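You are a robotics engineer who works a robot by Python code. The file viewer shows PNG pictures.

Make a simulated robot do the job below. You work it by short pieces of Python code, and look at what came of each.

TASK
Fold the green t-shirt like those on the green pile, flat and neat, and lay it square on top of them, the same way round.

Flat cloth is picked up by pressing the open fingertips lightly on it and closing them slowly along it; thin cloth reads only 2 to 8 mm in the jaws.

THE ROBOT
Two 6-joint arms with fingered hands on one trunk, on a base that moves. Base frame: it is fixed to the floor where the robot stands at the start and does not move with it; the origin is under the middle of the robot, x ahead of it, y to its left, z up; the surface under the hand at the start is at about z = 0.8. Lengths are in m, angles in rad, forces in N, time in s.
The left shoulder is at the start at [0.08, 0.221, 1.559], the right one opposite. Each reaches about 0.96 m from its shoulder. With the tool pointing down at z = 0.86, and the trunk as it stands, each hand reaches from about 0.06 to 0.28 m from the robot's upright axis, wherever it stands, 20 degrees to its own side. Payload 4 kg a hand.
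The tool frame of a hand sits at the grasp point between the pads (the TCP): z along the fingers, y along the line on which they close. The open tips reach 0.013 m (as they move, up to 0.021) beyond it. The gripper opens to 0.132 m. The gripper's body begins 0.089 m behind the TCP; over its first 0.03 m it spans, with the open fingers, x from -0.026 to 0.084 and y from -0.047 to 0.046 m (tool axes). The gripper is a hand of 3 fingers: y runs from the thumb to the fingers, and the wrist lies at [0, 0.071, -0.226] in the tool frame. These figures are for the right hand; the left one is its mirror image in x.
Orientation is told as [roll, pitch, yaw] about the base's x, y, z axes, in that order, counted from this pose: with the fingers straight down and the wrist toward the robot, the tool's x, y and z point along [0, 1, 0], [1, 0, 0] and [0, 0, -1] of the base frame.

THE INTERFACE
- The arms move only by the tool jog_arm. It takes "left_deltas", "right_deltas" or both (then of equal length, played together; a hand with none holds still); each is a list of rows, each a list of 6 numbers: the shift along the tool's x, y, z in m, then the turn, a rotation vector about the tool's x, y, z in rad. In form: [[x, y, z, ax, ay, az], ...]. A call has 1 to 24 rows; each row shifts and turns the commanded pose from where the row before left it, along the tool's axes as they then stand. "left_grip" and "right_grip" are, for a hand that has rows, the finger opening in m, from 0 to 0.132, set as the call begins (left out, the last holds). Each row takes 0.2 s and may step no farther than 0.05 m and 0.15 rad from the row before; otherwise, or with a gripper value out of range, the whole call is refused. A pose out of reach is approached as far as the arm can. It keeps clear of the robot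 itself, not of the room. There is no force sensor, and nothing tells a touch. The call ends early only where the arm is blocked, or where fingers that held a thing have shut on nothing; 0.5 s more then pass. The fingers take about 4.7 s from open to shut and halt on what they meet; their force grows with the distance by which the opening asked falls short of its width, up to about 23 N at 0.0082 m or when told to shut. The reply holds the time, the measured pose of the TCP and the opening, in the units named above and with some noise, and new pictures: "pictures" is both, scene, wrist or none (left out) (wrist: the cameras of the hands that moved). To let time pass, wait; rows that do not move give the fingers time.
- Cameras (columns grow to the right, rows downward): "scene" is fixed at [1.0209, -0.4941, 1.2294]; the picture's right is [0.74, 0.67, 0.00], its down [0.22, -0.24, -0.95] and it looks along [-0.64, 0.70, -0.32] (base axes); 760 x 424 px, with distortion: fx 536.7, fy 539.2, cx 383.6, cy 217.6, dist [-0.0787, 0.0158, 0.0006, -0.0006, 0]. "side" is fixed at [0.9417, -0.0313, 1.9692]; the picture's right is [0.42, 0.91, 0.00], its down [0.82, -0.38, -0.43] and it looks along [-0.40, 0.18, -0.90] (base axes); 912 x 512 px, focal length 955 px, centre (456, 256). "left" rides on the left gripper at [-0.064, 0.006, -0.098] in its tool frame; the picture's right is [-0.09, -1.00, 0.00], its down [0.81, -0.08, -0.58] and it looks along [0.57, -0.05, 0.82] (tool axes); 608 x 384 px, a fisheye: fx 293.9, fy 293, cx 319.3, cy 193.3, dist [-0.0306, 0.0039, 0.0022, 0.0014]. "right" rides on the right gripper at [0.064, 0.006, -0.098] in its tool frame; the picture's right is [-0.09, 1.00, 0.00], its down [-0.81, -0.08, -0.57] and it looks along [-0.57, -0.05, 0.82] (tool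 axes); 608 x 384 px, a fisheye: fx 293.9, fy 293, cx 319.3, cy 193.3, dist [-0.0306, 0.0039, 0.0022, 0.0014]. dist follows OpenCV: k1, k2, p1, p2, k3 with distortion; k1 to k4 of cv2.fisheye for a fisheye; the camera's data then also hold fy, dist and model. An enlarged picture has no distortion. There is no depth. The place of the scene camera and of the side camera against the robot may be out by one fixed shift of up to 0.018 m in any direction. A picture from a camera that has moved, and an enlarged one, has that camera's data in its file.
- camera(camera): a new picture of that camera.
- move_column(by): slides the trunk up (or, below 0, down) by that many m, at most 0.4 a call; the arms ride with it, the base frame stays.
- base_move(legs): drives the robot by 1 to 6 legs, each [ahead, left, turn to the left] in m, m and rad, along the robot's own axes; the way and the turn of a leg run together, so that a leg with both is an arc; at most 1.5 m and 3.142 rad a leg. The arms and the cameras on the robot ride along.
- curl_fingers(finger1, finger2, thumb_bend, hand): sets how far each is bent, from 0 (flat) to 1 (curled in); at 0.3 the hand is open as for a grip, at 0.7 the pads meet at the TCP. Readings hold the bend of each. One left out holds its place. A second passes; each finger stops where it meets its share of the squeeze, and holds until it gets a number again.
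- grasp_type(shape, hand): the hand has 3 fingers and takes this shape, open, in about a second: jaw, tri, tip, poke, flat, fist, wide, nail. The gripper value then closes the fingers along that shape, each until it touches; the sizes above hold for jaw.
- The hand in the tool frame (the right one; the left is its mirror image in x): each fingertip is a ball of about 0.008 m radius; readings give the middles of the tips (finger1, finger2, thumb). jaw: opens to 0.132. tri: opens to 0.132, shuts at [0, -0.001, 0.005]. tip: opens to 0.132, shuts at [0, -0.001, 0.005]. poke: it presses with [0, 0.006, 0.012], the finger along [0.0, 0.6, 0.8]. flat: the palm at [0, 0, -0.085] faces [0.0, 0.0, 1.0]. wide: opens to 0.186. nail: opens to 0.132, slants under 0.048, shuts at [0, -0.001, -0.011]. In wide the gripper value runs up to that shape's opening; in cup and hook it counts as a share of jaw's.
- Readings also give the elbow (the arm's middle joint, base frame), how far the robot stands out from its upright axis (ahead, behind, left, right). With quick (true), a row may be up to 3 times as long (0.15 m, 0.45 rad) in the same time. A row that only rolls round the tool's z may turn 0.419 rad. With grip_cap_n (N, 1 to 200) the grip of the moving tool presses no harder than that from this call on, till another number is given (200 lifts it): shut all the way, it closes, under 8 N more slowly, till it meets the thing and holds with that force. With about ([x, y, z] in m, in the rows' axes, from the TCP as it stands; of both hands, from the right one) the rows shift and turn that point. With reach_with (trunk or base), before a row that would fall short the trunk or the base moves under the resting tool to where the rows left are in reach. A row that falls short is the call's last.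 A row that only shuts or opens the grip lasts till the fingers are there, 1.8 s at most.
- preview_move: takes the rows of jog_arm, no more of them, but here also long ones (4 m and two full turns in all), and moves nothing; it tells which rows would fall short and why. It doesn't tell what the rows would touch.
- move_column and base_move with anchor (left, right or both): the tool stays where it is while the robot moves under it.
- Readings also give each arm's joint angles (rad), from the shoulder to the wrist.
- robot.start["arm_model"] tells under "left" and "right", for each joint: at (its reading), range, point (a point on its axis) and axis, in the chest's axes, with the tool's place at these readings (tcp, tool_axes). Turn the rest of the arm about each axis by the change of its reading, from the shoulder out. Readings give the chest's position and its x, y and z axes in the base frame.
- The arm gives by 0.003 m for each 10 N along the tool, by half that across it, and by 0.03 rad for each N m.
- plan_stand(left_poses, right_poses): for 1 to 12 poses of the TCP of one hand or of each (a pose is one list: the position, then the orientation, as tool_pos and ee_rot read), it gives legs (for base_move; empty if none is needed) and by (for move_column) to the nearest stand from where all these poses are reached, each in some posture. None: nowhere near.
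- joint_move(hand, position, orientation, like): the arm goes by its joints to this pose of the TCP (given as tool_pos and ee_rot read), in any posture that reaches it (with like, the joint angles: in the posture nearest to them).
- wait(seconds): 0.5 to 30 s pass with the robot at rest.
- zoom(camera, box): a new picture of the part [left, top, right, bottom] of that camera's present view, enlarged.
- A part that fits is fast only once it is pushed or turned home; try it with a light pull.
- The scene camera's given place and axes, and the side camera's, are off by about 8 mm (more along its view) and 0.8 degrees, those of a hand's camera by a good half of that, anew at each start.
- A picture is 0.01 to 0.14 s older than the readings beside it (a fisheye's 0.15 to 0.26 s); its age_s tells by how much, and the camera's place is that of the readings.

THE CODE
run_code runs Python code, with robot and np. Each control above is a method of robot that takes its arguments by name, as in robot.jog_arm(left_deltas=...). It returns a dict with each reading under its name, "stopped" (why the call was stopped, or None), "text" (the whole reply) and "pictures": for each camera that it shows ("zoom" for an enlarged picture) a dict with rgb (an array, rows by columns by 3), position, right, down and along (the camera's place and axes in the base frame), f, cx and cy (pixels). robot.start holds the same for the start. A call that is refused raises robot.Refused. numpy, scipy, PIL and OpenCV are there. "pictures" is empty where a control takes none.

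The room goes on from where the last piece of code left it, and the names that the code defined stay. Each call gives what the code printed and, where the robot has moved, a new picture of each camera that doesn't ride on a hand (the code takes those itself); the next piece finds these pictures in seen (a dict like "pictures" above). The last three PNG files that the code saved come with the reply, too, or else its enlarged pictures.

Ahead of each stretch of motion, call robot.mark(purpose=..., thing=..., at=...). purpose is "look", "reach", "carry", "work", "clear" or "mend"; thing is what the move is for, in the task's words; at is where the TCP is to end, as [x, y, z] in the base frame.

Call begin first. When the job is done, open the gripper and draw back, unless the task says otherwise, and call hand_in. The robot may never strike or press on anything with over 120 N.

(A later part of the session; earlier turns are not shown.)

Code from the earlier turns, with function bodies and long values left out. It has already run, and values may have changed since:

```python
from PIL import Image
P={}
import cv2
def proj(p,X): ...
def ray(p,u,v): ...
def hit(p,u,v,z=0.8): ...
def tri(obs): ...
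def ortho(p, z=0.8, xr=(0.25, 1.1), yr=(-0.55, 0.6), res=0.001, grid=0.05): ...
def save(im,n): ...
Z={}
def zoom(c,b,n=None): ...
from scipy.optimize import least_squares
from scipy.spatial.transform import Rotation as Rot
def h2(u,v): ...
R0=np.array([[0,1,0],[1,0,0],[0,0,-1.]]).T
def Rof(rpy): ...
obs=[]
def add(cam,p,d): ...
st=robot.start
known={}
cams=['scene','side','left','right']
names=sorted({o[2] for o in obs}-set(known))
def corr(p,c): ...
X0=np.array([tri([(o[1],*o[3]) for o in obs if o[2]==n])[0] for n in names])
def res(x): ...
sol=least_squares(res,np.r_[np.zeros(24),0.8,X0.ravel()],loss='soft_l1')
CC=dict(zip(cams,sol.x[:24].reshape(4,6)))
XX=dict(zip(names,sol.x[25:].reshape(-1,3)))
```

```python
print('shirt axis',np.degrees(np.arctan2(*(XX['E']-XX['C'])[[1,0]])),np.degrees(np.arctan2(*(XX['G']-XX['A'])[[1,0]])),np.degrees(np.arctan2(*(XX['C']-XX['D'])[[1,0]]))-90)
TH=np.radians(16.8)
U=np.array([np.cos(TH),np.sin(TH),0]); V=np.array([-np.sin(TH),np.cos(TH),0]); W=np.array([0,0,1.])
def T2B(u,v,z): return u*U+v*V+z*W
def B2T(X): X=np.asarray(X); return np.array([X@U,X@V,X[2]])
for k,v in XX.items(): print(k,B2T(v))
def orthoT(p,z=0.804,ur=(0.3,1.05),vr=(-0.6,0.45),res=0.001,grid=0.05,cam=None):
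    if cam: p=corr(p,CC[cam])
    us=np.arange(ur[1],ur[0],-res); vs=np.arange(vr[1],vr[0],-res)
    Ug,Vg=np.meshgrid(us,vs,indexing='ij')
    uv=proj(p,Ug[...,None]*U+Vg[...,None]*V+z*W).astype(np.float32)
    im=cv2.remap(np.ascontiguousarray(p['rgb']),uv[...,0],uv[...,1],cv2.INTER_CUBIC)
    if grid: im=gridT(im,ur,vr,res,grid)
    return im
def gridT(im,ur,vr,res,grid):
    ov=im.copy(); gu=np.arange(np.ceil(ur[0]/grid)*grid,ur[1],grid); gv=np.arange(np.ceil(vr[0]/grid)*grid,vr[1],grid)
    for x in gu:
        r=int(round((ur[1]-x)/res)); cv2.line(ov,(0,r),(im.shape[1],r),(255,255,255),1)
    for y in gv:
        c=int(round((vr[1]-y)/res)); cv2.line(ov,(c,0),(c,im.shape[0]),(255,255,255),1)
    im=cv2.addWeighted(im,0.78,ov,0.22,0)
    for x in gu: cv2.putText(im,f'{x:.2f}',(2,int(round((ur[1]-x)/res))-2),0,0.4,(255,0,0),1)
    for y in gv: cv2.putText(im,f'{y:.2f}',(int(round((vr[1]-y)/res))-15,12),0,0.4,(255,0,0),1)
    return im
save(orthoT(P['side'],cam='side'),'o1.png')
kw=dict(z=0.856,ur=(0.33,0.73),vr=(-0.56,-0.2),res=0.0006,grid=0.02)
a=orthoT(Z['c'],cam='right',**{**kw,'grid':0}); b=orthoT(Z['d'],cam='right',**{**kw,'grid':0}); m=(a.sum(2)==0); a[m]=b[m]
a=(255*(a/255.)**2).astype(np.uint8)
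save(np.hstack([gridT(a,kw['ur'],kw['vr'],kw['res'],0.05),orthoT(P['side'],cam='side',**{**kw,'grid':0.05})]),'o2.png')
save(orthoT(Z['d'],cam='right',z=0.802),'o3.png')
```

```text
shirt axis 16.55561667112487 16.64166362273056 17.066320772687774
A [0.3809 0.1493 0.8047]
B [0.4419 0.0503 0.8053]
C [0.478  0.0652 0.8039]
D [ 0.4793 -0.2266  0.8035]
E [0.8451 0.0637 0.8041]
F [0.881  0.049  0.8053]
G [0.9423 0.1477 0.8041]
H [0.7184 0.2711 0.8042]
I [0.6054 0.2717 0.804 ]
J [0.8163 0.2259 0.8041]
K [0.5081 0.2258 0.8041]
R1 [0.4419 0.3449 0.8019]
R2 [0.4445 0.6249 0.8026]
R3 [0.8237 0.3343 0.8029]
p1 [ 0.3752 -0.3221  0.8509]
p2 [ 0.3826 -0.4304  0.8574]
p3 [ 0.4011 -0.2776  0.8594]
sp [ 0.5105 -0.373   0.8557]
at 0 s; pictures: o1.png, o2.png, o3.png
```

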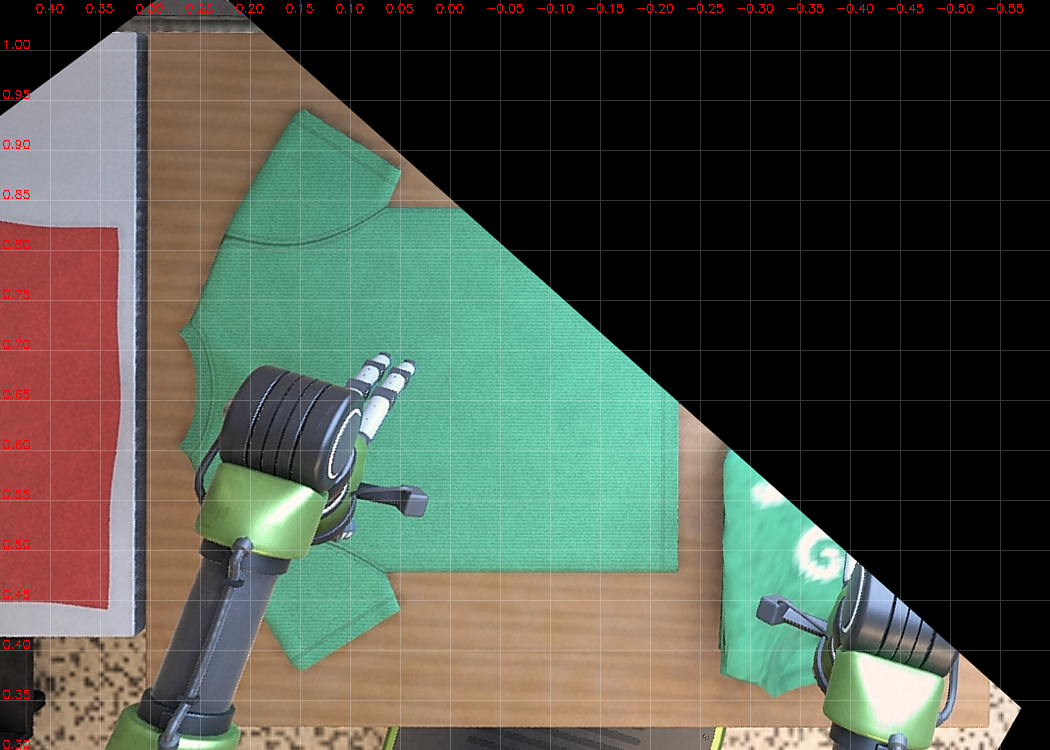

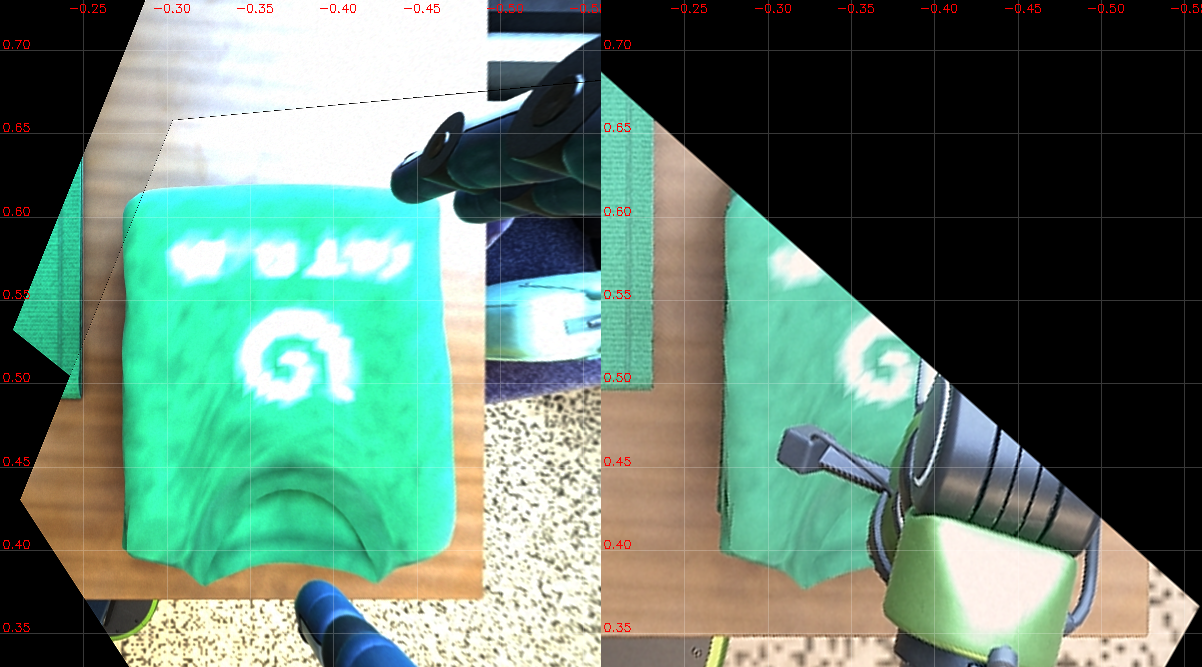

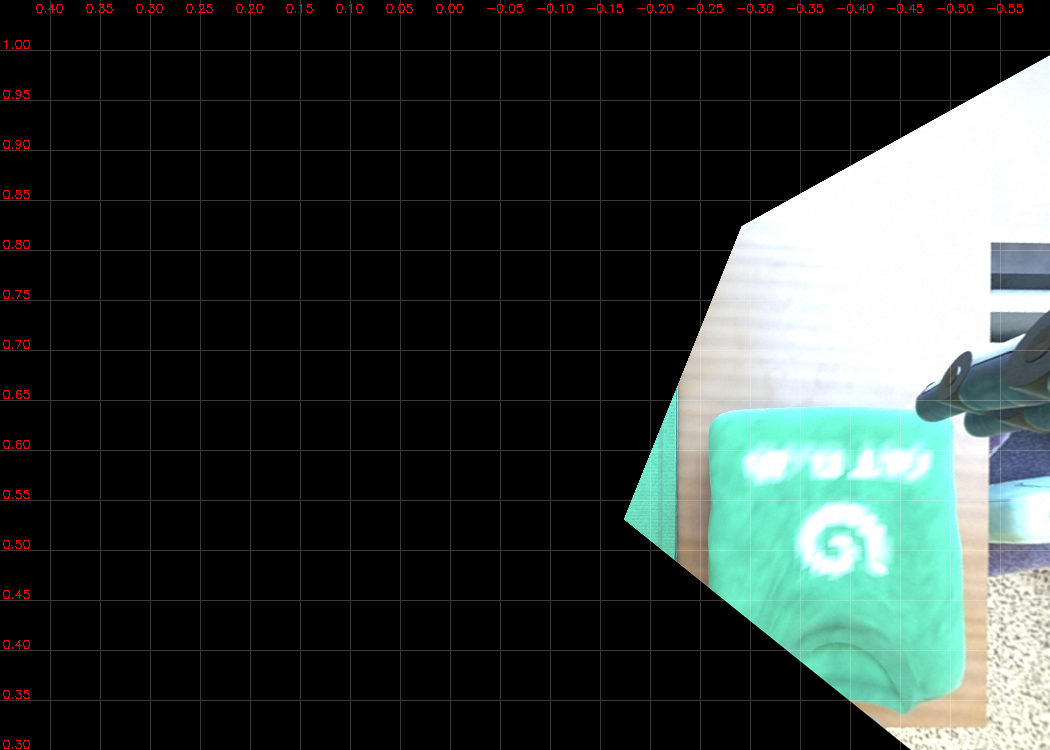

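```python
AM=robot.start['arm_model']
def rodr(a,t):
    a=np.asarray(a,float); n=np.linalg.norm(a)
    if n<1e-9: return np.eye(3)
    a=a/n; K=np.array([[0,-a[2],a[1]],[a[2],0,-a[0]],[-a[1],a[0],0]])
    return np.eye(3)+np.sin(t)*K+(1-np.cos(t))*K@K
def fk(h,q):
    m=AM[h]; R=np.eye(3); t=np.zeros(3); pts=[]
    for i in range(7):
        p=np.array(m['point'][i]); pts.append(R@p+t)
        Ri=rodr(m['axis'][i],q[i]-m['at'][i]); t=R@(p-Ri@p)+t; R=R@Ri
    return R@np.array(m['tcp'])+t, R@np.array(m['tool_axes']).T, pts
IDX=[0,1,3,4,5,6]
def ik(h,pos,R,q0=None):
    # pos,R in chest axes
    m=AM[h]; rg=np.array(m['range'])[IDX]
    q0=np.array(m['at'] if q0 is None else q0,float)
    def f(x):
        q=np.zeros(7); q[IDX]=x; p,Rr,_=fk(h,q)
        return np.r_[p-pos,0.2*Rot.from_matrix(Rr@R.T).as_rotvec()]
    s=least_squares(f,np.clip(q0[IDX],rg[:,0]+1e-3,rg[:,1]-1e-3),bounds=(rg[:,0],rg[:,1]),xtol=1e-6,ftol=1e-6,max_nfev=60)
    q=np.zeros(7); q[IDX]=s.x
    return q,np.linalg.norm(s.fun)
# quick analytic check of wrist reach
for h in ['right']:
    p,R,pts=fk(h,AM[h]['at']); print(p,R,R.T@(pts[5]-p),np.linalg.norm(pts[5]-pts[1]),np.linalg.norm(pts[3]-pts[1]),np.linalg.norm(pts[5]-pts[3]))
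    for e in (0.035,0.2,0.4,1.0,1.5,2.0):
        q=np.array(AM[h]['at']); q[3]=e; pts=fk(h,q)[2]; print(e,np.linalg.norm(pts[5]-pts[1]))
import time; t0=time.time()
for cz in (1.56,1.45,1.35,1.25):
  for yaw in (0,-45,-90,-135,-170,45,90,135):
    ok=[]; q=None
    for x in np.arange(0.2,0.9,0.05):
        q0=np.array(AM['right']['at']); q0[6]=np.radians(yaw)*0.9; q0[5]=-1.2
        q,e=ik('right',np.array([x,-0.2,0.815-cz]),Rof([0,0,np.radians(yaw)]),q0)
        if e<0.002: ok.append(round(x,2))
    print(cz,yaw,ok[:1],ok[-1:],len(ok))
print(time.time()-t0)
```

```text
[ 0.594 -0.221 -0.611] [[-0.0006  1.      0.0071]
 [ 1.      0.0006 -0.0011]
 [-0.0011  0.0071 -1.    ]] [ 0.      0.0707 -0.2256] 0.7035792705871884 0.3768917351176595 0.34411819190504883
0.035 0.7182003969319182
0.2 0.7209973994244558
0.4 0.7178266805878397
1.0 0.6658580488352605
1.5 0.576884532720774
2.0 0.45223381363466764
1.56 0 [np.float64(0.2)] [np.float64(0.5)] 7
1.56 -45 [np.float64(0.2)] [np.float64(0.5)] 7
1.56 -90 [np.float64(0.2)] [np.float64(0.55)] 8
1.56 -135 [] [] 0
1.56 -170 [] [] 0
1.56 45 [np.float64(0.2)] [np.float64(0.5)] 7
1.56 90 [np.float64(0.2)] [np.float64(0.55)] 8
1.56 135 [] [] 0
1.45 0 [np.float64(0.6)] [np.float64(0.6)] 1
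1.45 -45 [np.float64(0.55)] [np.float64(0.6)] 2
1.45 -90 [np.float64(0.2)] [np.float64(0.65)] 10
1.45 -135 [] [] 0
1.45 -170 [] [] 0
1.45 45 [np.float64(0.55)] [np.float64(0.6)] 2
1.45 90 [np.float64(0.2)] [np.float64(0.65)] 10
1.45 135 [] [] 0
1.35 0 [np.float64(0.65)] [np.float64(0.65)] 1
1.35 -45 [np.float64(0.65)] [np.float64(0.65)] 1
1.35 -90 [np.float64(0.2)] [np.float64(0.7)] 11
1.35 -135 [] [] 0
1.35 -170 [] [] 0
1.35 45 [np.float64(0.65)] [np.float64(0.65)] 1
1.35 90 [np.float64(0.35)] [np.float64(0.7)] 8
1.35 135 [] [] 0
1.25 0 [] [] 0
1.25 -45 [] [] 0
1.25 -90 [np.float64(0.55)] [np.float64(0.75)] 4
1.25 -135 [] [] 0
1.25 -170 [] [] 0
1.25 45 [] [] 0
1.25 90 [np.float64(0.6)] [np.float64(0.75)] 3
1.25 135 [] [] 0
8.312558889389038
at 0 s; pictures: none, as the robot has not moved
```

```python
WT=np.array([0,0.0707,-0.2256])
_q0={h:np.array(AM[h]['at']) for h in AM}
def ika(h,pos,R):
    """all wrist branches; chest axes. returns list of (q,margin)"""
    m=AM[h]; at=_q0[h]; pt=np.array(m['point']); sg=1 if h=='left' else -1
    w=pos+R@WT-pt[1]
    q1=np.arctan2(w[1],w[0]); r=np.hypot(w[0],w[1]); z=w[2]
    a=pt[3]-pt[1]; b=pt[5]-pt[3]; l1=np.hypot(a[0],a[2]); l2=np.hypot(b[0],b[2])
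    a0=np.arctan2(a[2],a[0]); b0=np.arctan2(b[2],b[0])
    d=np.hypot(r,z); c=(d*d-l1*l1-l2*l2)/(2*l1*l2)
    if c>1: return [(None,-(d-l1-l2)*10)]
    e=np.arccos(c); a1=np.arctan2(z,r)-np.arctan2(l2*np.sin(e),l1+l2*np.cos(e))
    q=np.zeros(7); q[0]=sg*q1; q[1]=at[1]+a1-a0; q[3]=at[3]+e-(b0-a0)
    Ra=rodr([0,0,1],q1)@rodr([0,-1,0],q[1]-at[1]+q[3]-at[3])
    # wrist at q6=0: axis5==axis7 direction f
    f=np.array(m['axis'][4]); f=f/np.linalg.norm(f); y=np.array([0,-1.,0]); y=y-f*(y@f); y/=np.linalg.norm(y)
    Rt0=rodr(y,-at[5])@np.array(m['tool_axes']).T
    M=Ra.T@R@Rt0.T; B=np.c_[np.cross(y,f),y,f]; N=B.T@M@B
    e1,e2,e3=Rot.from_matrix(N).as_euler('ZYZ'); out=[]
    s7=np.sign((rodr(y,-at[5])@np.array(m['axis'][6]))@f)
    rg=np.array(m['range'])
    wrap=lambda x:(x+np.pi)%(2*np.pi)-np.pi
    for (A,Bq,C) in ((e1,e2,e3),(e1+np.pi,-e2,e3+np.pi)):
        qq=q.copy(); qq[4]=wrap(A); qq[5]=Bq; qq[6]=wrap(s7*C)
        mg=min(np.min((qq-rg[:,0])[IDX]),np.min((rg[:,1]-qq)[IDX]),(l1+l2-d)*10)
        out.append((qq,mg))
    return out[::-1]
for h in AM:
    p,R,_=fk(h,[0.2,0.5,0,1.0,0.3,-1.5,0.7]); print(ika(h,p,R))
for cz in (1.56,1.45,1.35,1.25):
  for yaw in (0,-60,-90,-120,-150,-170):
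    ok=[round(float(x),2) for x in np.arange(0.15,0.95,0.01) if ika('right',np.array([x,-0.2,0.815-cz]),Rof([0,0,np.radians(yaw)]))[0][1]>0.02]
    print(cz,yaw,ok[:1],ok[-1:],len(ok))
```

```text
[(array([ 0.1995,  0.4996,  0.    ,  1.0006,  0.301 , -1.4998,  0.7009]), np.float64(0.5072955698709001)), (array([ 0.1995,  0.4996,  0.    ,  1.0006, -2.8406,  1.4998, -2.4406]), np.float64(0.021742947057159068))]
[(array([ 0.1997,  0.4999,  0.    ,  0.9999,  0.3017, -1.499 ,  0.6999]), np.float64(0.5080888825627805)), (array([ 0.1997,  0.4999,  0.    ,  0.9999, -2.8399,  1.499 , -2.4417]), np.float64(0.022459925731480812))]
1.56 0 [0.15] [0.5] 36
1.56 -60 [0.15] [0.53] 39
1.56 -90 [0.15] [0.56] 42
1.56 -120 [0.15] [0.6] 46
1.56 -150 [0.15] [0.63] 49
1.56 -170 [0.15] [0.64] 46
1.45 0 [0.58] [0.59] 2
1.45 -60 [0.15] [0.62] 48
1.45 -90 [0.15] [0.66] 52
1.45 -120 [0.15] [0.69] 55
1.45 -150 [0.15] [0.72] 58
1.45 -170 [0.15] [0.73] 50
1.35 0 [] [] 0
1.35 -60 [0.62] [0.68] 7
1.35 -90 [0.15] [0.72] 58
1.35 -120 [0.15] [0.75] 61
1.35 -150 [0.15] [0.78] 64
1.35 -170 [0.15] [0.79] 28
1.25 0 [] [] 0
1.25 -60 [0.71] [0.72] 2
1.25 -90 [0.58] [0.76] 19
1.25 -120 [0.3] [0.79] 50
1.25 -150 [0.33] [0.82] 50
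1.25 -170 [0.73] [0.83] 11
at 0 s; pictures: none, as the robot has not moved
```

```python
zoom('side',[600,225,750,320],'j'); zoom('scene',[600,290,720,357],'k'); zoom('left',[250,230,420,320],'l')
ps=corr(P['side'],CC['side'])
for z in (0.1,0.2,0.3):
    print(z,[np.round(hit(ps,*uv,z=z),3).tolist() for uv in [(213,248),(332,203),(385,200),(192,345),(152,230),(330,133)]])
```

```text
0.1 [[-0.145, -0.138, 0.1], [-0.139, 0.142, 0.1], [-0.095, 0.253, 0.1], [0.054, -0.251, 0.1], [-0.245, -0.247, 0.1], [-0.315, 0.207, 0.1]]
0.2 [[-0.087, -0.132, 0.2], [-0.081, 0.133, 0.2], [-0.04, 0.239, 0.2], [0.101, -0.239, 0.2], [-0.182, -0.235, 0.2], [-0.249, 0.194, 0.2]]
0.3 [[-0.029, -0.126, 0.3], [-0.024, 0.124, 0.3], [0.015, 0.224, 0.3], [0.148, -0.227, 0.3], [-0.119, -0.224, 0.3], [-0.182, 0.182, 0.3]]
at 0 s; pictures: z_j.png, z_k.png, z_l.png
```

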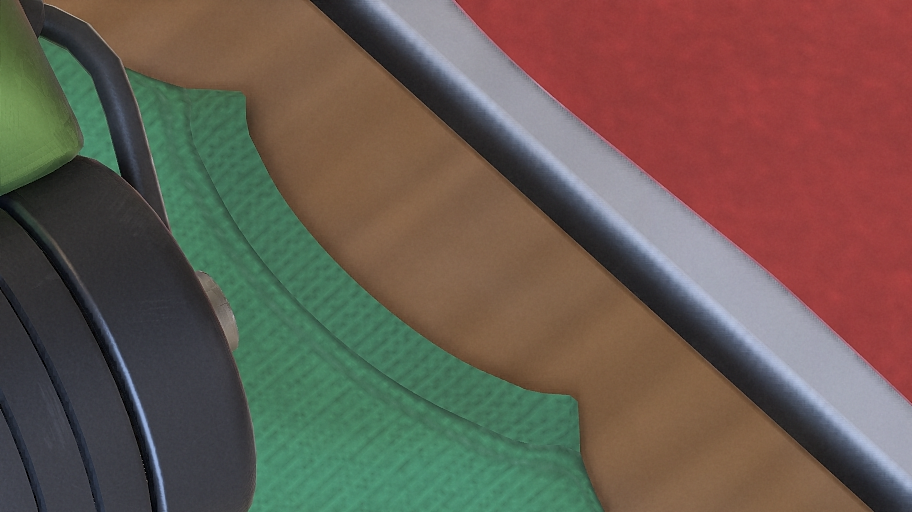

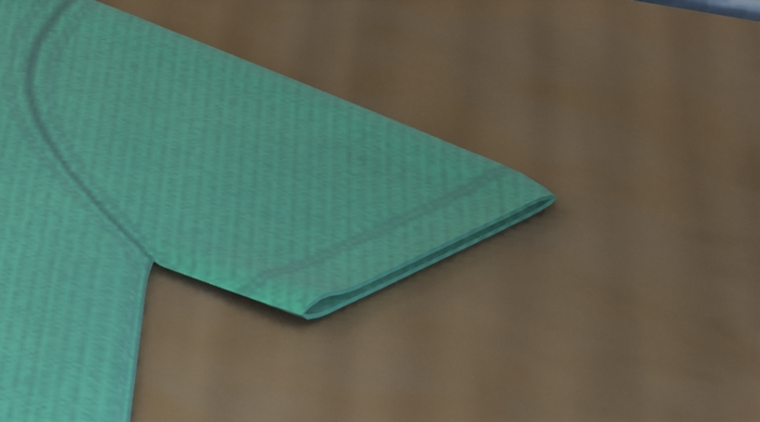

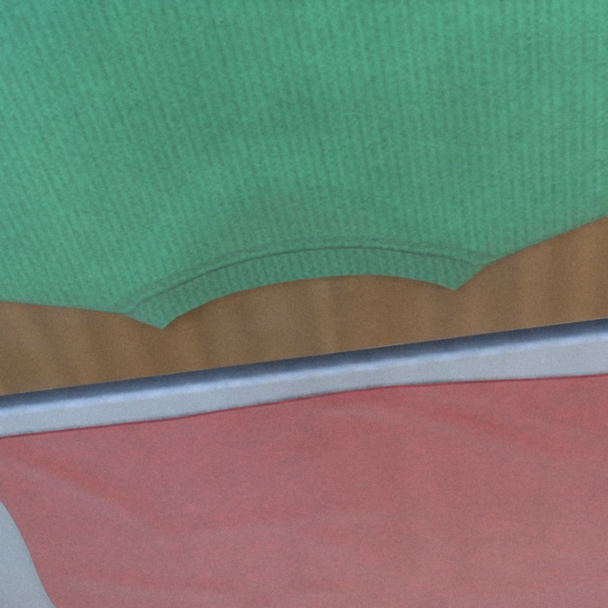

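```python
from scipy.interpolate import PchipInterpolator, CubicSpline
d2r=np.pi/180
def pose(k):
    # k = u,v,z,yaw,lean_u,lean_v (deg, table axes)
    k=list(k)+[0]*(6-len(k))
    R=rodr(W,TH)@rodr([0,1,0],-k[4]*d2r)@rodr([1,0,0],k[5]*d2r)@rodr(W,k[3]*d2r)@R0
    return T2B(*k[:3]),R
def unpose(p,R):
    M=rodr(W,-TH)@R@R0.T; a=Rot.from_matrix(M).as_euler('YXZ',degrees=True)
    return np.r_[B2T(p),a[2],-a[0],a[1]]
LAST=robot.start; CMD={}
def meas(h,r=None):
    r=r or LAST; return np.array(r[h+'_tool_pos']),Rof(r[h+'_ee_rot'])
def sync(hs=('left','right')):
    for h in hs: CMD[h]=meas(h)
sync()
def cur(h): return unpose(*CMD[h])
def ease(n,a=0.25):
    t=(np.arange(n)+.5)/n; v=np.minimum(1,np.minimum(t,1-t)/a); v=np.sin(v*np.pi/2); s=np.cumsum(v); return s/s[-1]
def path(keys,n,ts=None,a=0.25):
    K=np.array([list(k)+[0]*(6-len(k)) for k in keys],float)
    if ts is None:
        d=np.maximum(np.linalg.norm(np.diff(K[:,:3],axis=0),axis=1)/0.05,np.linalg.norm(np.diff(K[:,3:],axis=0),axis=1)*d2r/0.15)+1e-6
        ts=np.r_[0,np.cumsum(d)]/d.sum()
    return PchipInterpolator(ts,K)(ease(n,a))
def rows(h,ks):
    p,R=CMD[h]; out=[]
    for k in ks:
        p2,R2=pose(k); out.append(np.r_[R.T@(p2-p),Rot.from_matrix(R.T@R2).as_rotvec()].round(6).tolist()); p,R=p2,R2
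    return out
def chest(base=None):
    if base is None: return np.array(LAST['chest position'])+[0.003,0,-0.002],np.array(LAST['chest axes']).T
    u,v,hd,cz=base; A=rodr(W,TH+hd*d2r); return T2B(u,v,cz-0.003)+A@[0.006,0,0],A
def check(h,ks,base=None,show=False):
    c,A=chest(base); out=[]
    for k in ks:
        p,R=pose(k); q,m=ika(h,A.T@(p-c),A.T@R)[0]; out.append(round(float(m),2))
        if show: print(np.round(k,3),None if q is None else q.round(2),round(m,2))
    return out
def status(r=None):
    r=r or LAST
    print('t',r['time_s'],'stopped',r['stopped'],'base',np.round(B2T([*r['robot x, y, heading'][:2],0])[:2],3),round((r['robot x, y, heading'][2]-TH)/d2r,1),'cz',r['chest position'][2])
    for h in('left','right'):
        m=unpose(*meas(h,r)); print(' ',h,m[:3].round(4),m[3:].round(1),'err mm',((m[:3]-cur(h)[:3])*1000).round(1),'w',r[h+'_grip_width'],'tips',np.array(r[h+'_fingertips'])[:,1:].tolist(),'q',r[h+'_joint angles'])
def prev(L=None,R=None):
    a={}
    if L is not None: a['left_deltas']=rows('left',L)
    if R is not None: a['right_deltas']=rows('right',R)
    for k,v in a.items():
        v=np.array(v); print(k,len(v),'max step',np.linalg.norm(v[:,:3],axis=1).max().round(4),np.linalg.norm(v[:,3:],axis=1).max().round(3),check(k[:-7],L if k[0]=='l' else R))
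    r=robot.preview_move(**a); print(r['text'][:900])
def jog(L=None,R=None,lg=None,rg=None,quiet=False,**kw):
    global LAST
    a={}
    if L is not None: a['left_deltas']=rows('left',L)
    if R is not None: a['right_deltas']=rows('right',R)
    if lg is not None: a['left_grip']=float(lg)
    if rg is not None: a['right_grip']=float(rg)
    LAST=r=robot.jog_arm(**a,**kw)
    if L is not None: CMD['left']=pose(L[-1])
    if R is not None: CMD['right']=pose(R[-1])
    if r['stopped']: print(r['text'][:600])
    if not quiet: status()
    return r
print(cur('left'),cur('right'))
L=path([cur('left'),[0.46,0.085,0.915,-15,14],[0.275,0.135,0.865,-13.6,16]],14)
R=path([cur('right'),[0.44,-0.29,0.925,-9,14],[0.335,-0.20,0.865,0,16]],14)
prev(L,R)
```

```text
[  0.6385   0.0378   0.9428 -16.8     -0.1097   0.0331] [  0.5113  -0.3852   0.9432 -16.8     -0.0331  -0.1097]
left_deltas 14 max step 0.0335 0.053 [-0.04, -0.1, -0.12, -0.12, -0.1, -0.08, -0.05, -0.02, 0.03, 0.08, 0.14, 0.19, 0.24, 0.25]
right_deltas 14 max step 0.0241 0.062 [-0.03, -0.07, -0.08, -0.08, -0.06, -0.04, -0.03, -0.01, 0.01, 0.04, 0.07, 0.11, 0.13, 0.14]
left hand would fall short: row 1, 2, 3, 4, 5, 6, 7, 8, 9, 10, 11, 12, 13, 14 (row 1: joint 5 at its end (1 is at the shoulder); short by 0.007 m and 0.017 rad; another posture of the arm reaches the last pose; with reach_with the robot looks for a place from which the rows are in reach)
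right hand would fall short: row 1, 2, 3, 4, 5, 6, 7, 8, 9, 10, 11, 12, 13 (row 1: joint 5 at its end (1 is at the shoulder); short by 0.004 m and 0.017 rad; another posture of the arm reaches the last pose; with reach_with the robot looks for a place from which the rows are in reach)
left fingertips at the last pose, as now bent (base frame): [[0.296, 0.201, 0.88], [0.294, 0.224, 0.881], [0.152, 0.206, 0.841]]
right fingertips at the last pose, as now bent (base frame): [[0.442, -0.062, 0.882], [0.449, -0.085, 0.882], [0.308, -0.115, 0.842]]
at 0 s; pictures: scene, side
```

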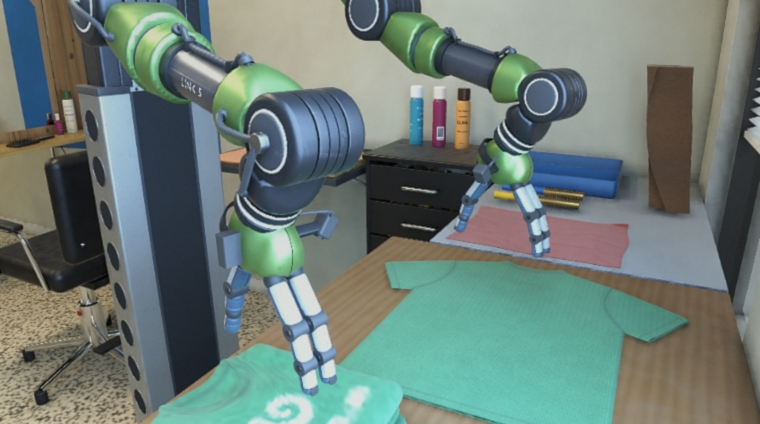

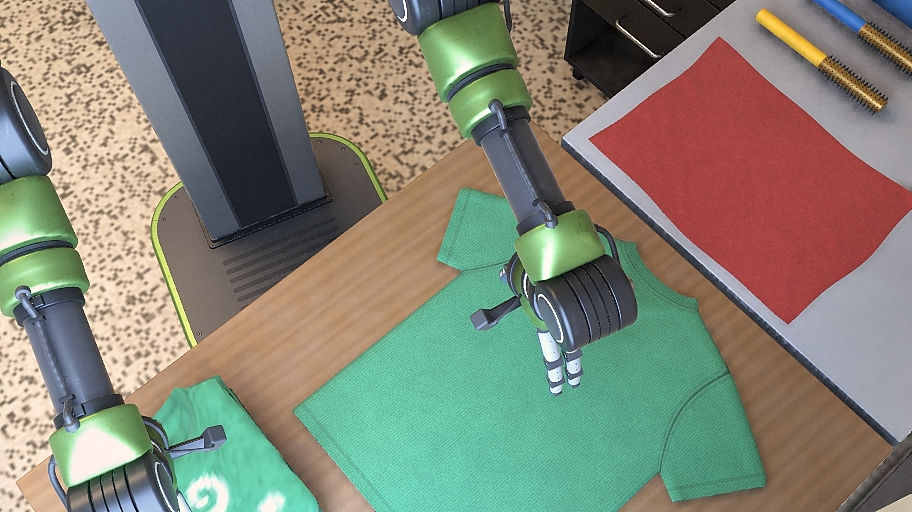

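```python
def jpath(h,k1,n,via=None,boost=0.0):
    c,A=chest(); 
    def q(k): p,R=pose(k); return ika(h,A.T@(p-c),A.T@R)[0][0]
    qa,qb=q(cur(h)),q(k1); out=[]
    for s in ease(n):
        qq=qa+(qb-qa)*s; qq[5]+=boost*np.sin(np.pi*s**0.6); p,R,_=fk(h,qq); Uu,_,Vt=np.linalg.svd(R); out.append(unpose(c+A@p,A@Uu@Vt))
    out=np.array(out); out+=np.outer(ease(n),np.array(list(k1)+[0]*(6-len(k1)))-out[-1])
    return out
L=jpath('left',[0.275,0.135,0.865,-13.6,16],14,boost=0.06)
R=jpath('right',[0.335,-0.20,0.865,0,18],14,boost=0.1)
print(L.round(3)); print(R.round(3))
prev(L,R)
```

```text
[[  0.637   0.037   0.935 -16.723   1.17   -0.222]
 [  0.625   0.036   0.916 -16.604   3.131  -0.452]
 [  0.602   0.037   0.892 -16.406   5.217  -0.601]
 [  0.574   0.041   0.869 -16.164   7.051  -0.662]
 [  0.542   0.046   0.851 -15.907   8.565  -0.659]
 [  0.509   0.053   0.838 -15.639   9.853  -0.612]
 [  0.474   0.062   0.829 -15.363  10.978  -0.537]
 [  0.438   0.072   0.825 -15.08   11.982  -0.443]
 [  0.402   0.084   0.825 -14.788  12.902  -0.339]
 [  0.366   0.097   0.829 -14.488  13.764  -0.234]
 [  0.331   0.11    0.839 -14.177  14.59   -0.136]
 [  0.302   0.123   0.851 -13.885  15.319  -0.059]
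 [  0.282   0.132   0.861 -13.676  15.821  -0.014]
 [  0.275   0.135   0.865 -13.6    16.      0.   ]]
[[  0.516  -0.382   0.937 -16.489   1.911  -0.644]
 [  0.519  -0.371   0.925 -15.507   4.618  -1.428]
 [  0.517  -0.354   0.911 -14.096   7.34   -2.059]
 [  0.509  -0.334   0.897 -12.557   9.603  -2.402]
 [  0.498  -0.314   0.886 -11.048  11.36   -2.504]
 [  0.483  -0.295   0.877  -9.566  12.756  -2.44 ]
 [  0.466  -0.277   0.869  -8.107  13.884  -2.257]
 [  0.446  -0.26    0.864  -6.665  14.815  -1.989]
 [  0.425  -0.244   0.86   -5.239  15.605  -1.656]
 [  0.402  -0.23    0.859  -3.824  16.299  -1.272]
 [  0.378  -0.218   0.859  -2.421  16.936  -0.844]
 [  0.356  -0.208   0.862  -1.167  17.486  -0.424]
 [  0.341  -0.202   0.864  -0.306  17.864  -0.115]
 [  0.335  -0.2     0.865   0.     18.      0.   ]]
left_deltas 14 max step 0.0383 0.037 [0.01, 0.04, 0.08, 0.11, 0.13, 0.16, 0.17, 0.19, 0.2, 0.22, 0.23, 0.24, 0.25, 0.25]
right_deltas 14 max step 0.0269 0.054 [0.02, 0.06, 0.1, 0.13, 0.15, 0.16, 0.17, 0.17, 0.18, 0.18, 0.18, 0.18, 0.18, 0.17]
every row is in reach
left fingertips at the last pose, as now bent (base frame): [[0.296, 0.201, 0.88], [0.294, 0.225, 0.881], [0.151, 0.206, 0.841]]
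right fingertips at the last pose, as now bent (base frame): [[0.442, -0.062, 0.884], [0.449, -0.085, 0.884], [0.31, -0.115, 0.839]]
at 0 s; pictures: scene, side
```

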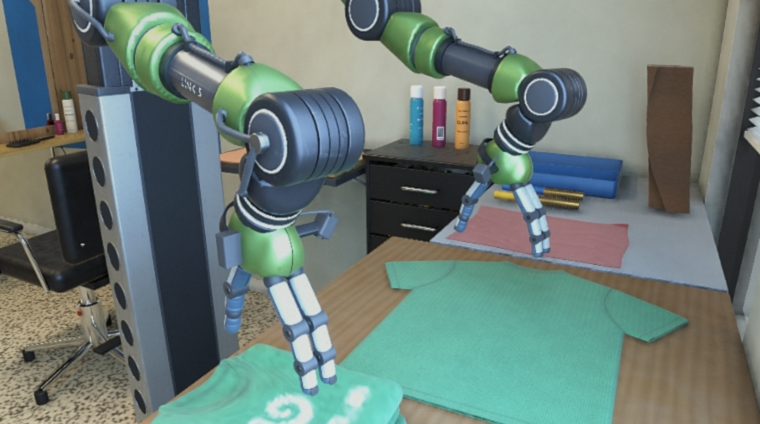

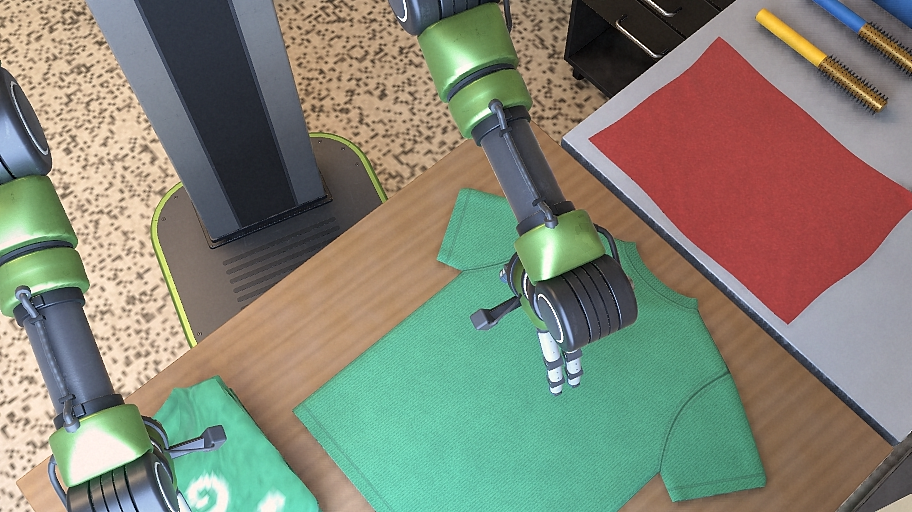

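```python
L[:,2]=[0.935,0.917,0.897,0.882,0.874,0.870,0.868,0.867,0.866,0.865,0.865,0.865,0.865,0.865]
L[:,4]=[1.2,3.3,6,9,11.5,13,14,14.5,15,15.3,15.6,15.8,16,16]
R[:,2]=[0.938,0.930,0.924,0.919,0.914,0.909,0.903,0.896,0.888,0.880,0.873,0.868,0.866,0.865]
R[:,1]=[-0.382,-0.371,-0.352,-0.329,-0.305,-0.282,-0.261,-0.243,-0.229,-0.218,-0.21,-0.204,-0.201,-0.2]
R[:,4]=[2,5,8.5,11.5,14,16,17,17.5,18,18,18,18,18,18]
prev(L,R)
```

```text
left_deltas 14 max step 0.0379 0.052 [0.01, 0.04, 0.06, 0.08, 0.09, 0.09, 0.09, 0.1, 0.12, 0.14, 0.18, 0.21, 0.24, 0.25]
right_deltas 14 max step 0.028 0.066 [0.02, 0.04, 0.05, 0.06, 0.07, 0.09, 0.1, 0.11, 0.13, 0.14, 0.15, 0.17, 0.17, 0.17]
every row is in reach
left fingertips at the last pose, as now bent (base frame): [[0.296, 0.201, 0.88], [0.294, 0.224, 0.881], [0.151, 0.206, 0.841]]
right fingertips at the last pose, as now bent (base frame): [[0.442, -0.062, 0.884], [0.449, -0.085, 0.884], [0.31, -0.115, 0.839]]
at 0 s; pictures: scene, side
```

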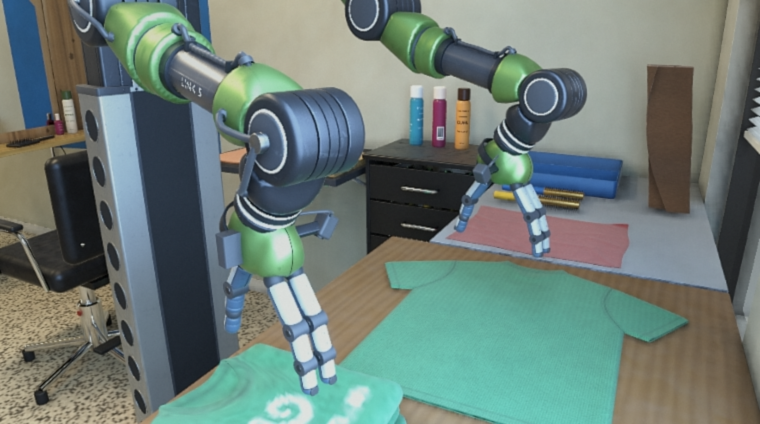

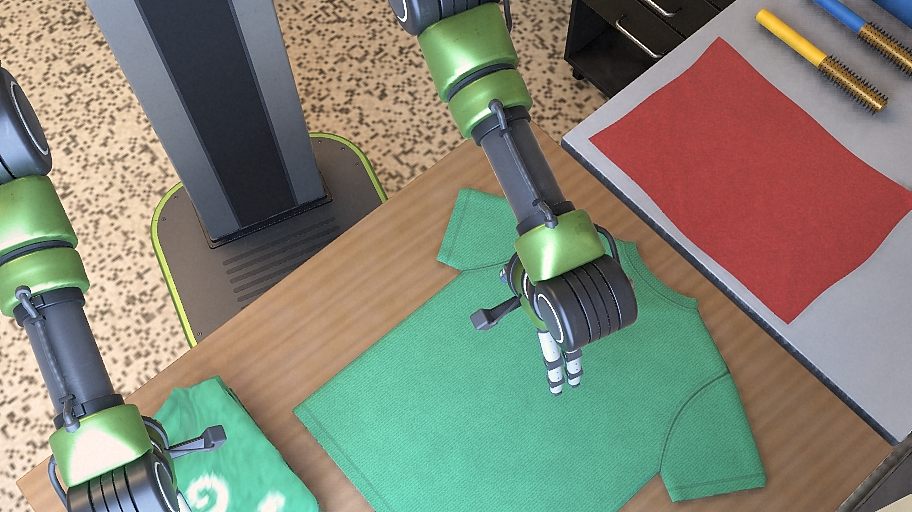

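```python
L[:,1]+=0.02*ease(14); R[:,1]+=0.02*ease(14)
robot.mark(purpose='look',thing='room for the base under the table, on the way to the near side of the green t-shirt',at=pose(L[-1])[0].tolist())
r=jog(L,R,lg=0.04,rg=0.04,pictures='wrist')
def up2(p,n): Image.fromarray(p['rgb']).resize((p['rgb'].shape[1]*2,p['rgb'].shape[0]*2),Image.LANCZOS).save(n)
P1={c:robot.camera(camera=c)['pictures'][c] for c in('left','right')}
up2(P1['left'],'l.png'); up2(P1['right'],'r.png')
a=zoom('left',[0,0,608,384]); b=zoom('right',[0,0,608,384]); Z['l1']=a; Z['r1']=b
save(np.hstack([a['rgb'],b['rgb']]),'lr.png')
```

```text
t 3.3 stopped None base [-0.003 -0.001] -16.7 cz 1.5586
  left [0.2737 0.1552 0.8654] [-13.9  16.   -0. ] err mm [-1.3  0.2  0.4] w 0.0391 tips [[0.027, 0.0041], [0.0267, 0.0044], [-0.029, 0.0039]] q [-0.058, -0.586, 0.0, 1.899, -0.01, -1.744, 0.133]
  right [ 0.3331 -0.1793  0.8659] [-0.1 17.8  0.1] err mm [-1.9  0.7  0.9] w 0.0397 tips [[0.0288, 0.0045], [0.0282, 0.005], [-0.0294, 0.0042]] q [-0.464, -0.133, 0.0, 1.581, 0.068, -1.829, 0.176]
at 3 s; pictures: scene, side, l.png, r.png, lr.png
```

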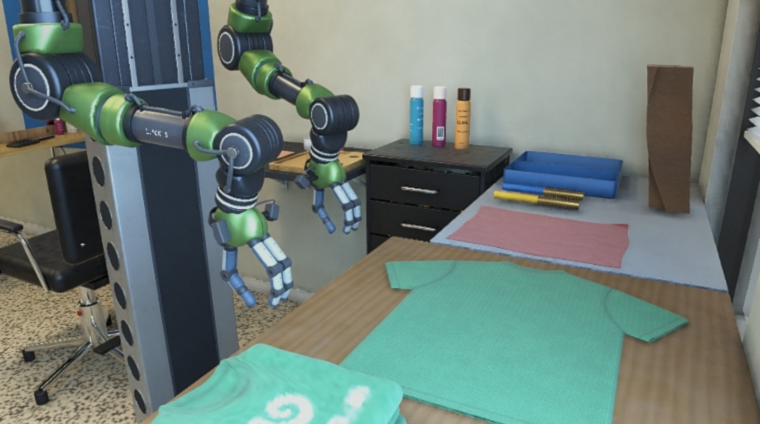

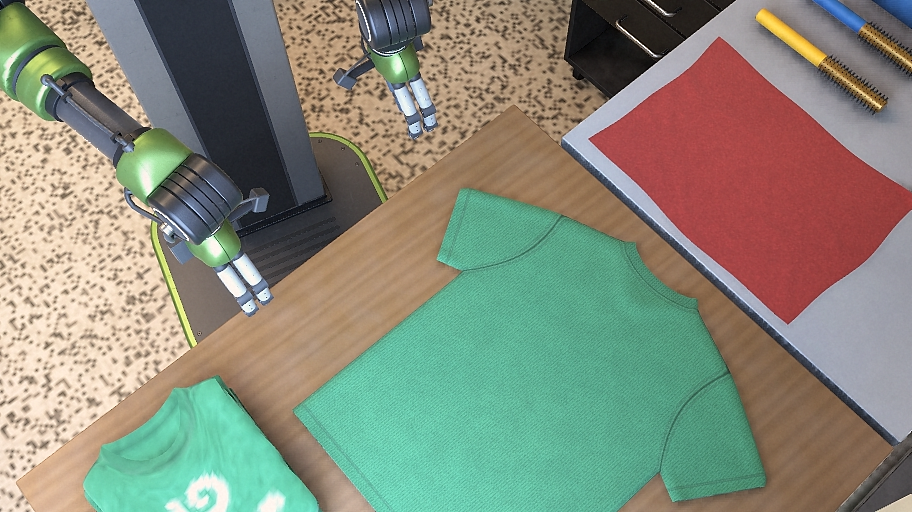

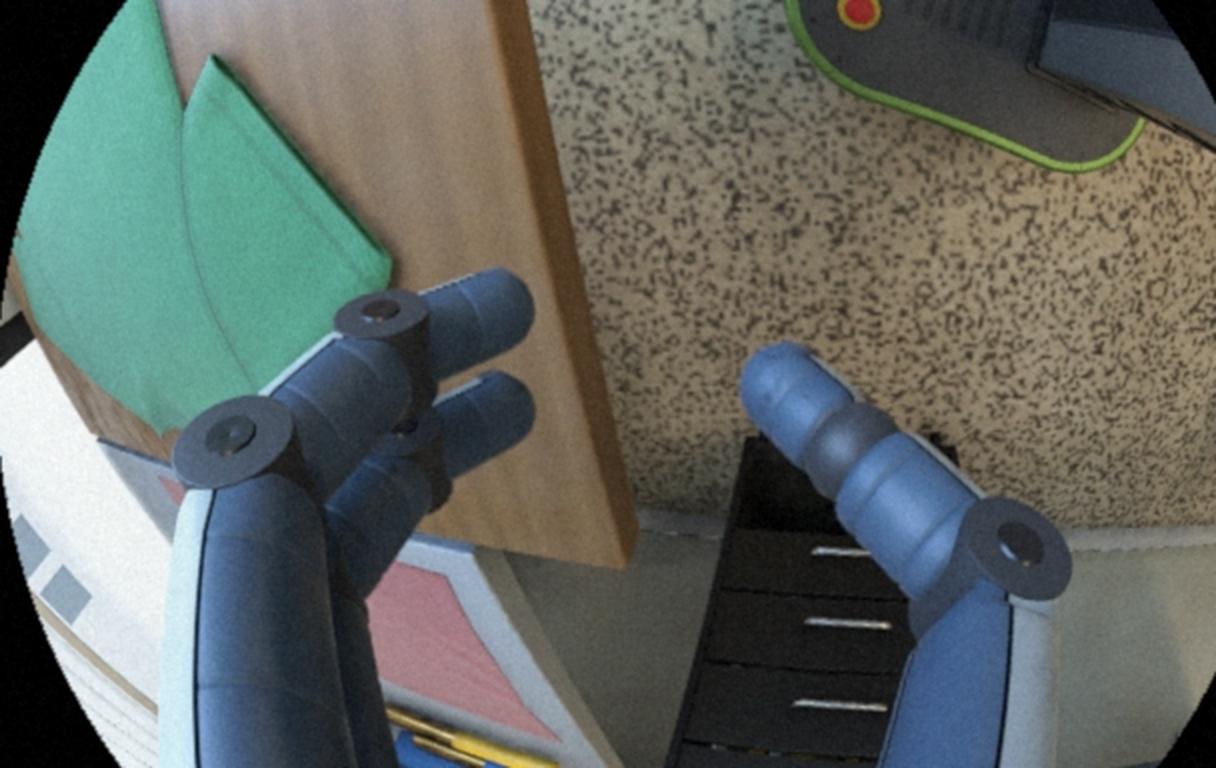

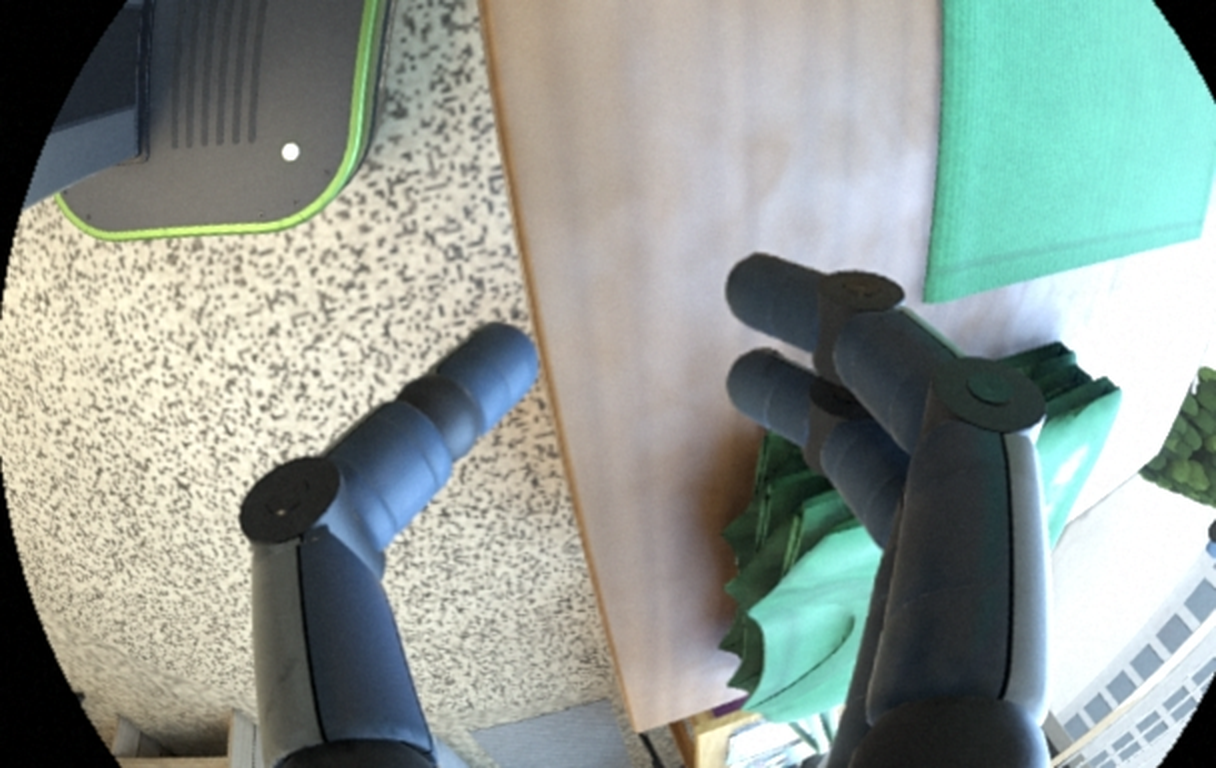

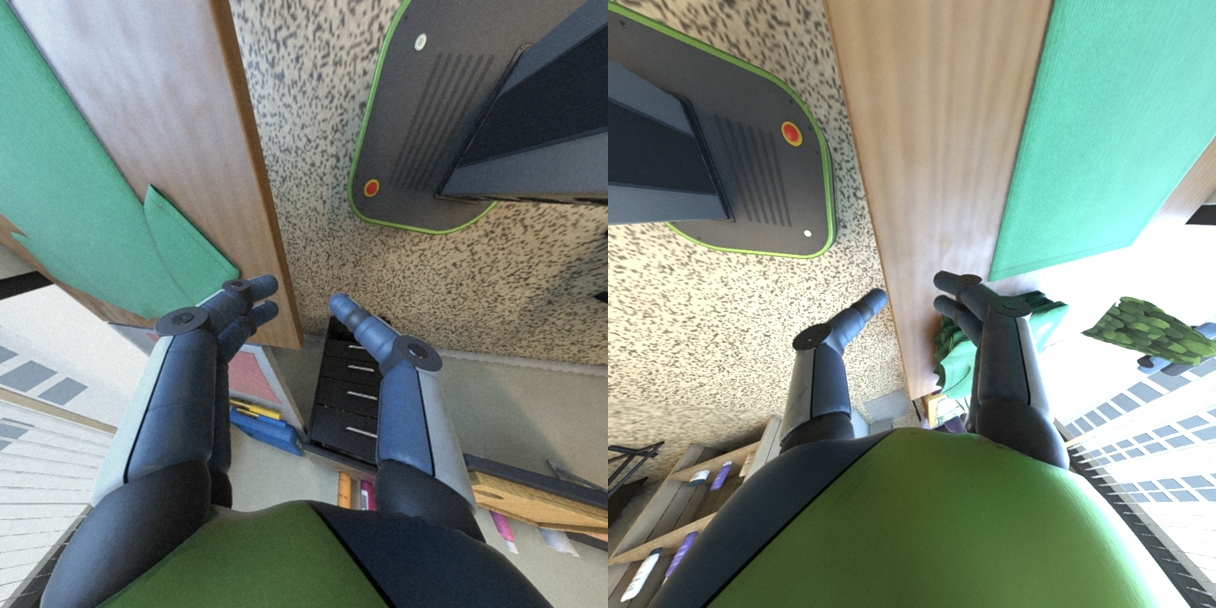

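```python
p=P1['left']; print(B2T(p['position']))
for uv in [(528,10),(560,190),(600,370),(635,510)]:
    print([B2T(hit(p,*h2(*uv),z=z)).round(3).tolist() for z in (0.77,0.25,0.0)])
for uv in [(240,60),(232,5),(262,180)]:
    print([B2T(hit(Z['l1'],*uv,z=z)).round(3).tolist() for z in (0.77,0.25,0.0)])
for uv in [(348,190),(365,100),(385,40),(372,220),(440,234)]:
    print('base',[hit(Z['l1'],*uv,z=z).round(3).tolist() for z in (0.2,0.25,0.3)])
print(tri([(Z['l1'],372,188),(Z['r1'],792-608,134)]),tri([(Z['l1'],420,42),(Z['r1'],807-608,233)]))
zoom('right',[340,150,580,384],'m'); zoom('side',[60,350,340,512],'n')
S1=robot.camera(camera='side')['pictures']['side']
save(orthoT(S1,cam='side',z=0.856,ur=(0.33,0.73),vr=(-0.56,-0.2),res=0.0006),'o.png')
```

```text
[0.2383 0.0919 0.9563]
[[0.328, 0.077, 0.77], [0.579, 0.035, 0.25], [0.699, 0.015, 0.0]]
[[0.33, 0.144, 0.77], [0.585, 0.29, 0.25], [0.708, 0.36, 0.0]]
[[0.329, 0.223, 0.77], [0.584, 0.587, 0.25], [0.706, 0.763, 0.0]]
[[0.328, 0.309, 0.77], [0.578, 0.913, 0.25], [0.699, 1.204, 0.0]]
[[0.33, -0.009, 0.77], [0.584, -0.29, 0.25], [0.706, -0.425, 0.0]]
[[0.326, -0.03, 0.77], [0.571, -0.369, 0.25], [0.689, -0.532, 0.0]]
[[0.336, 0.063, 0.77], [0.608, -0.016, 0.25], [0.738, -0.054, 0.0]]
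base [[0.232, 0.145, 0.2], [0.23, 0.146, 0.25], [0.228, 0.147, 0.3]]
base [[0.251, -0.072, 0.2], [0.248, -0.056, 0.25], [0.244, -0.041, 0.3]]
base [[0.237, -0.168, 0.2], [0.234, -0.146, 0.25], [0.232, -0.125, 0.3]]
base [[0.1, 0.229, 0.2], [0.107, 0.224, 0.25], [0.114, 0.22, 0.3]]
base [[-0.173, 0.232, 0.2], [-0.148, 0.227, 0.25], [-0.123, 0.222, 0.3]]
(array([0.1517, 0.1317, 0.2743]), [array([-0.7,  0.4]), array([-0.8,  0.4])]) (array([ 0.1558, -0.1247,  0.2958]), [array([-0.5,  0.5]), array([-0.2,  0.1])])
at 3 s; pictures: z_m.png, z_n.png, o.png
```

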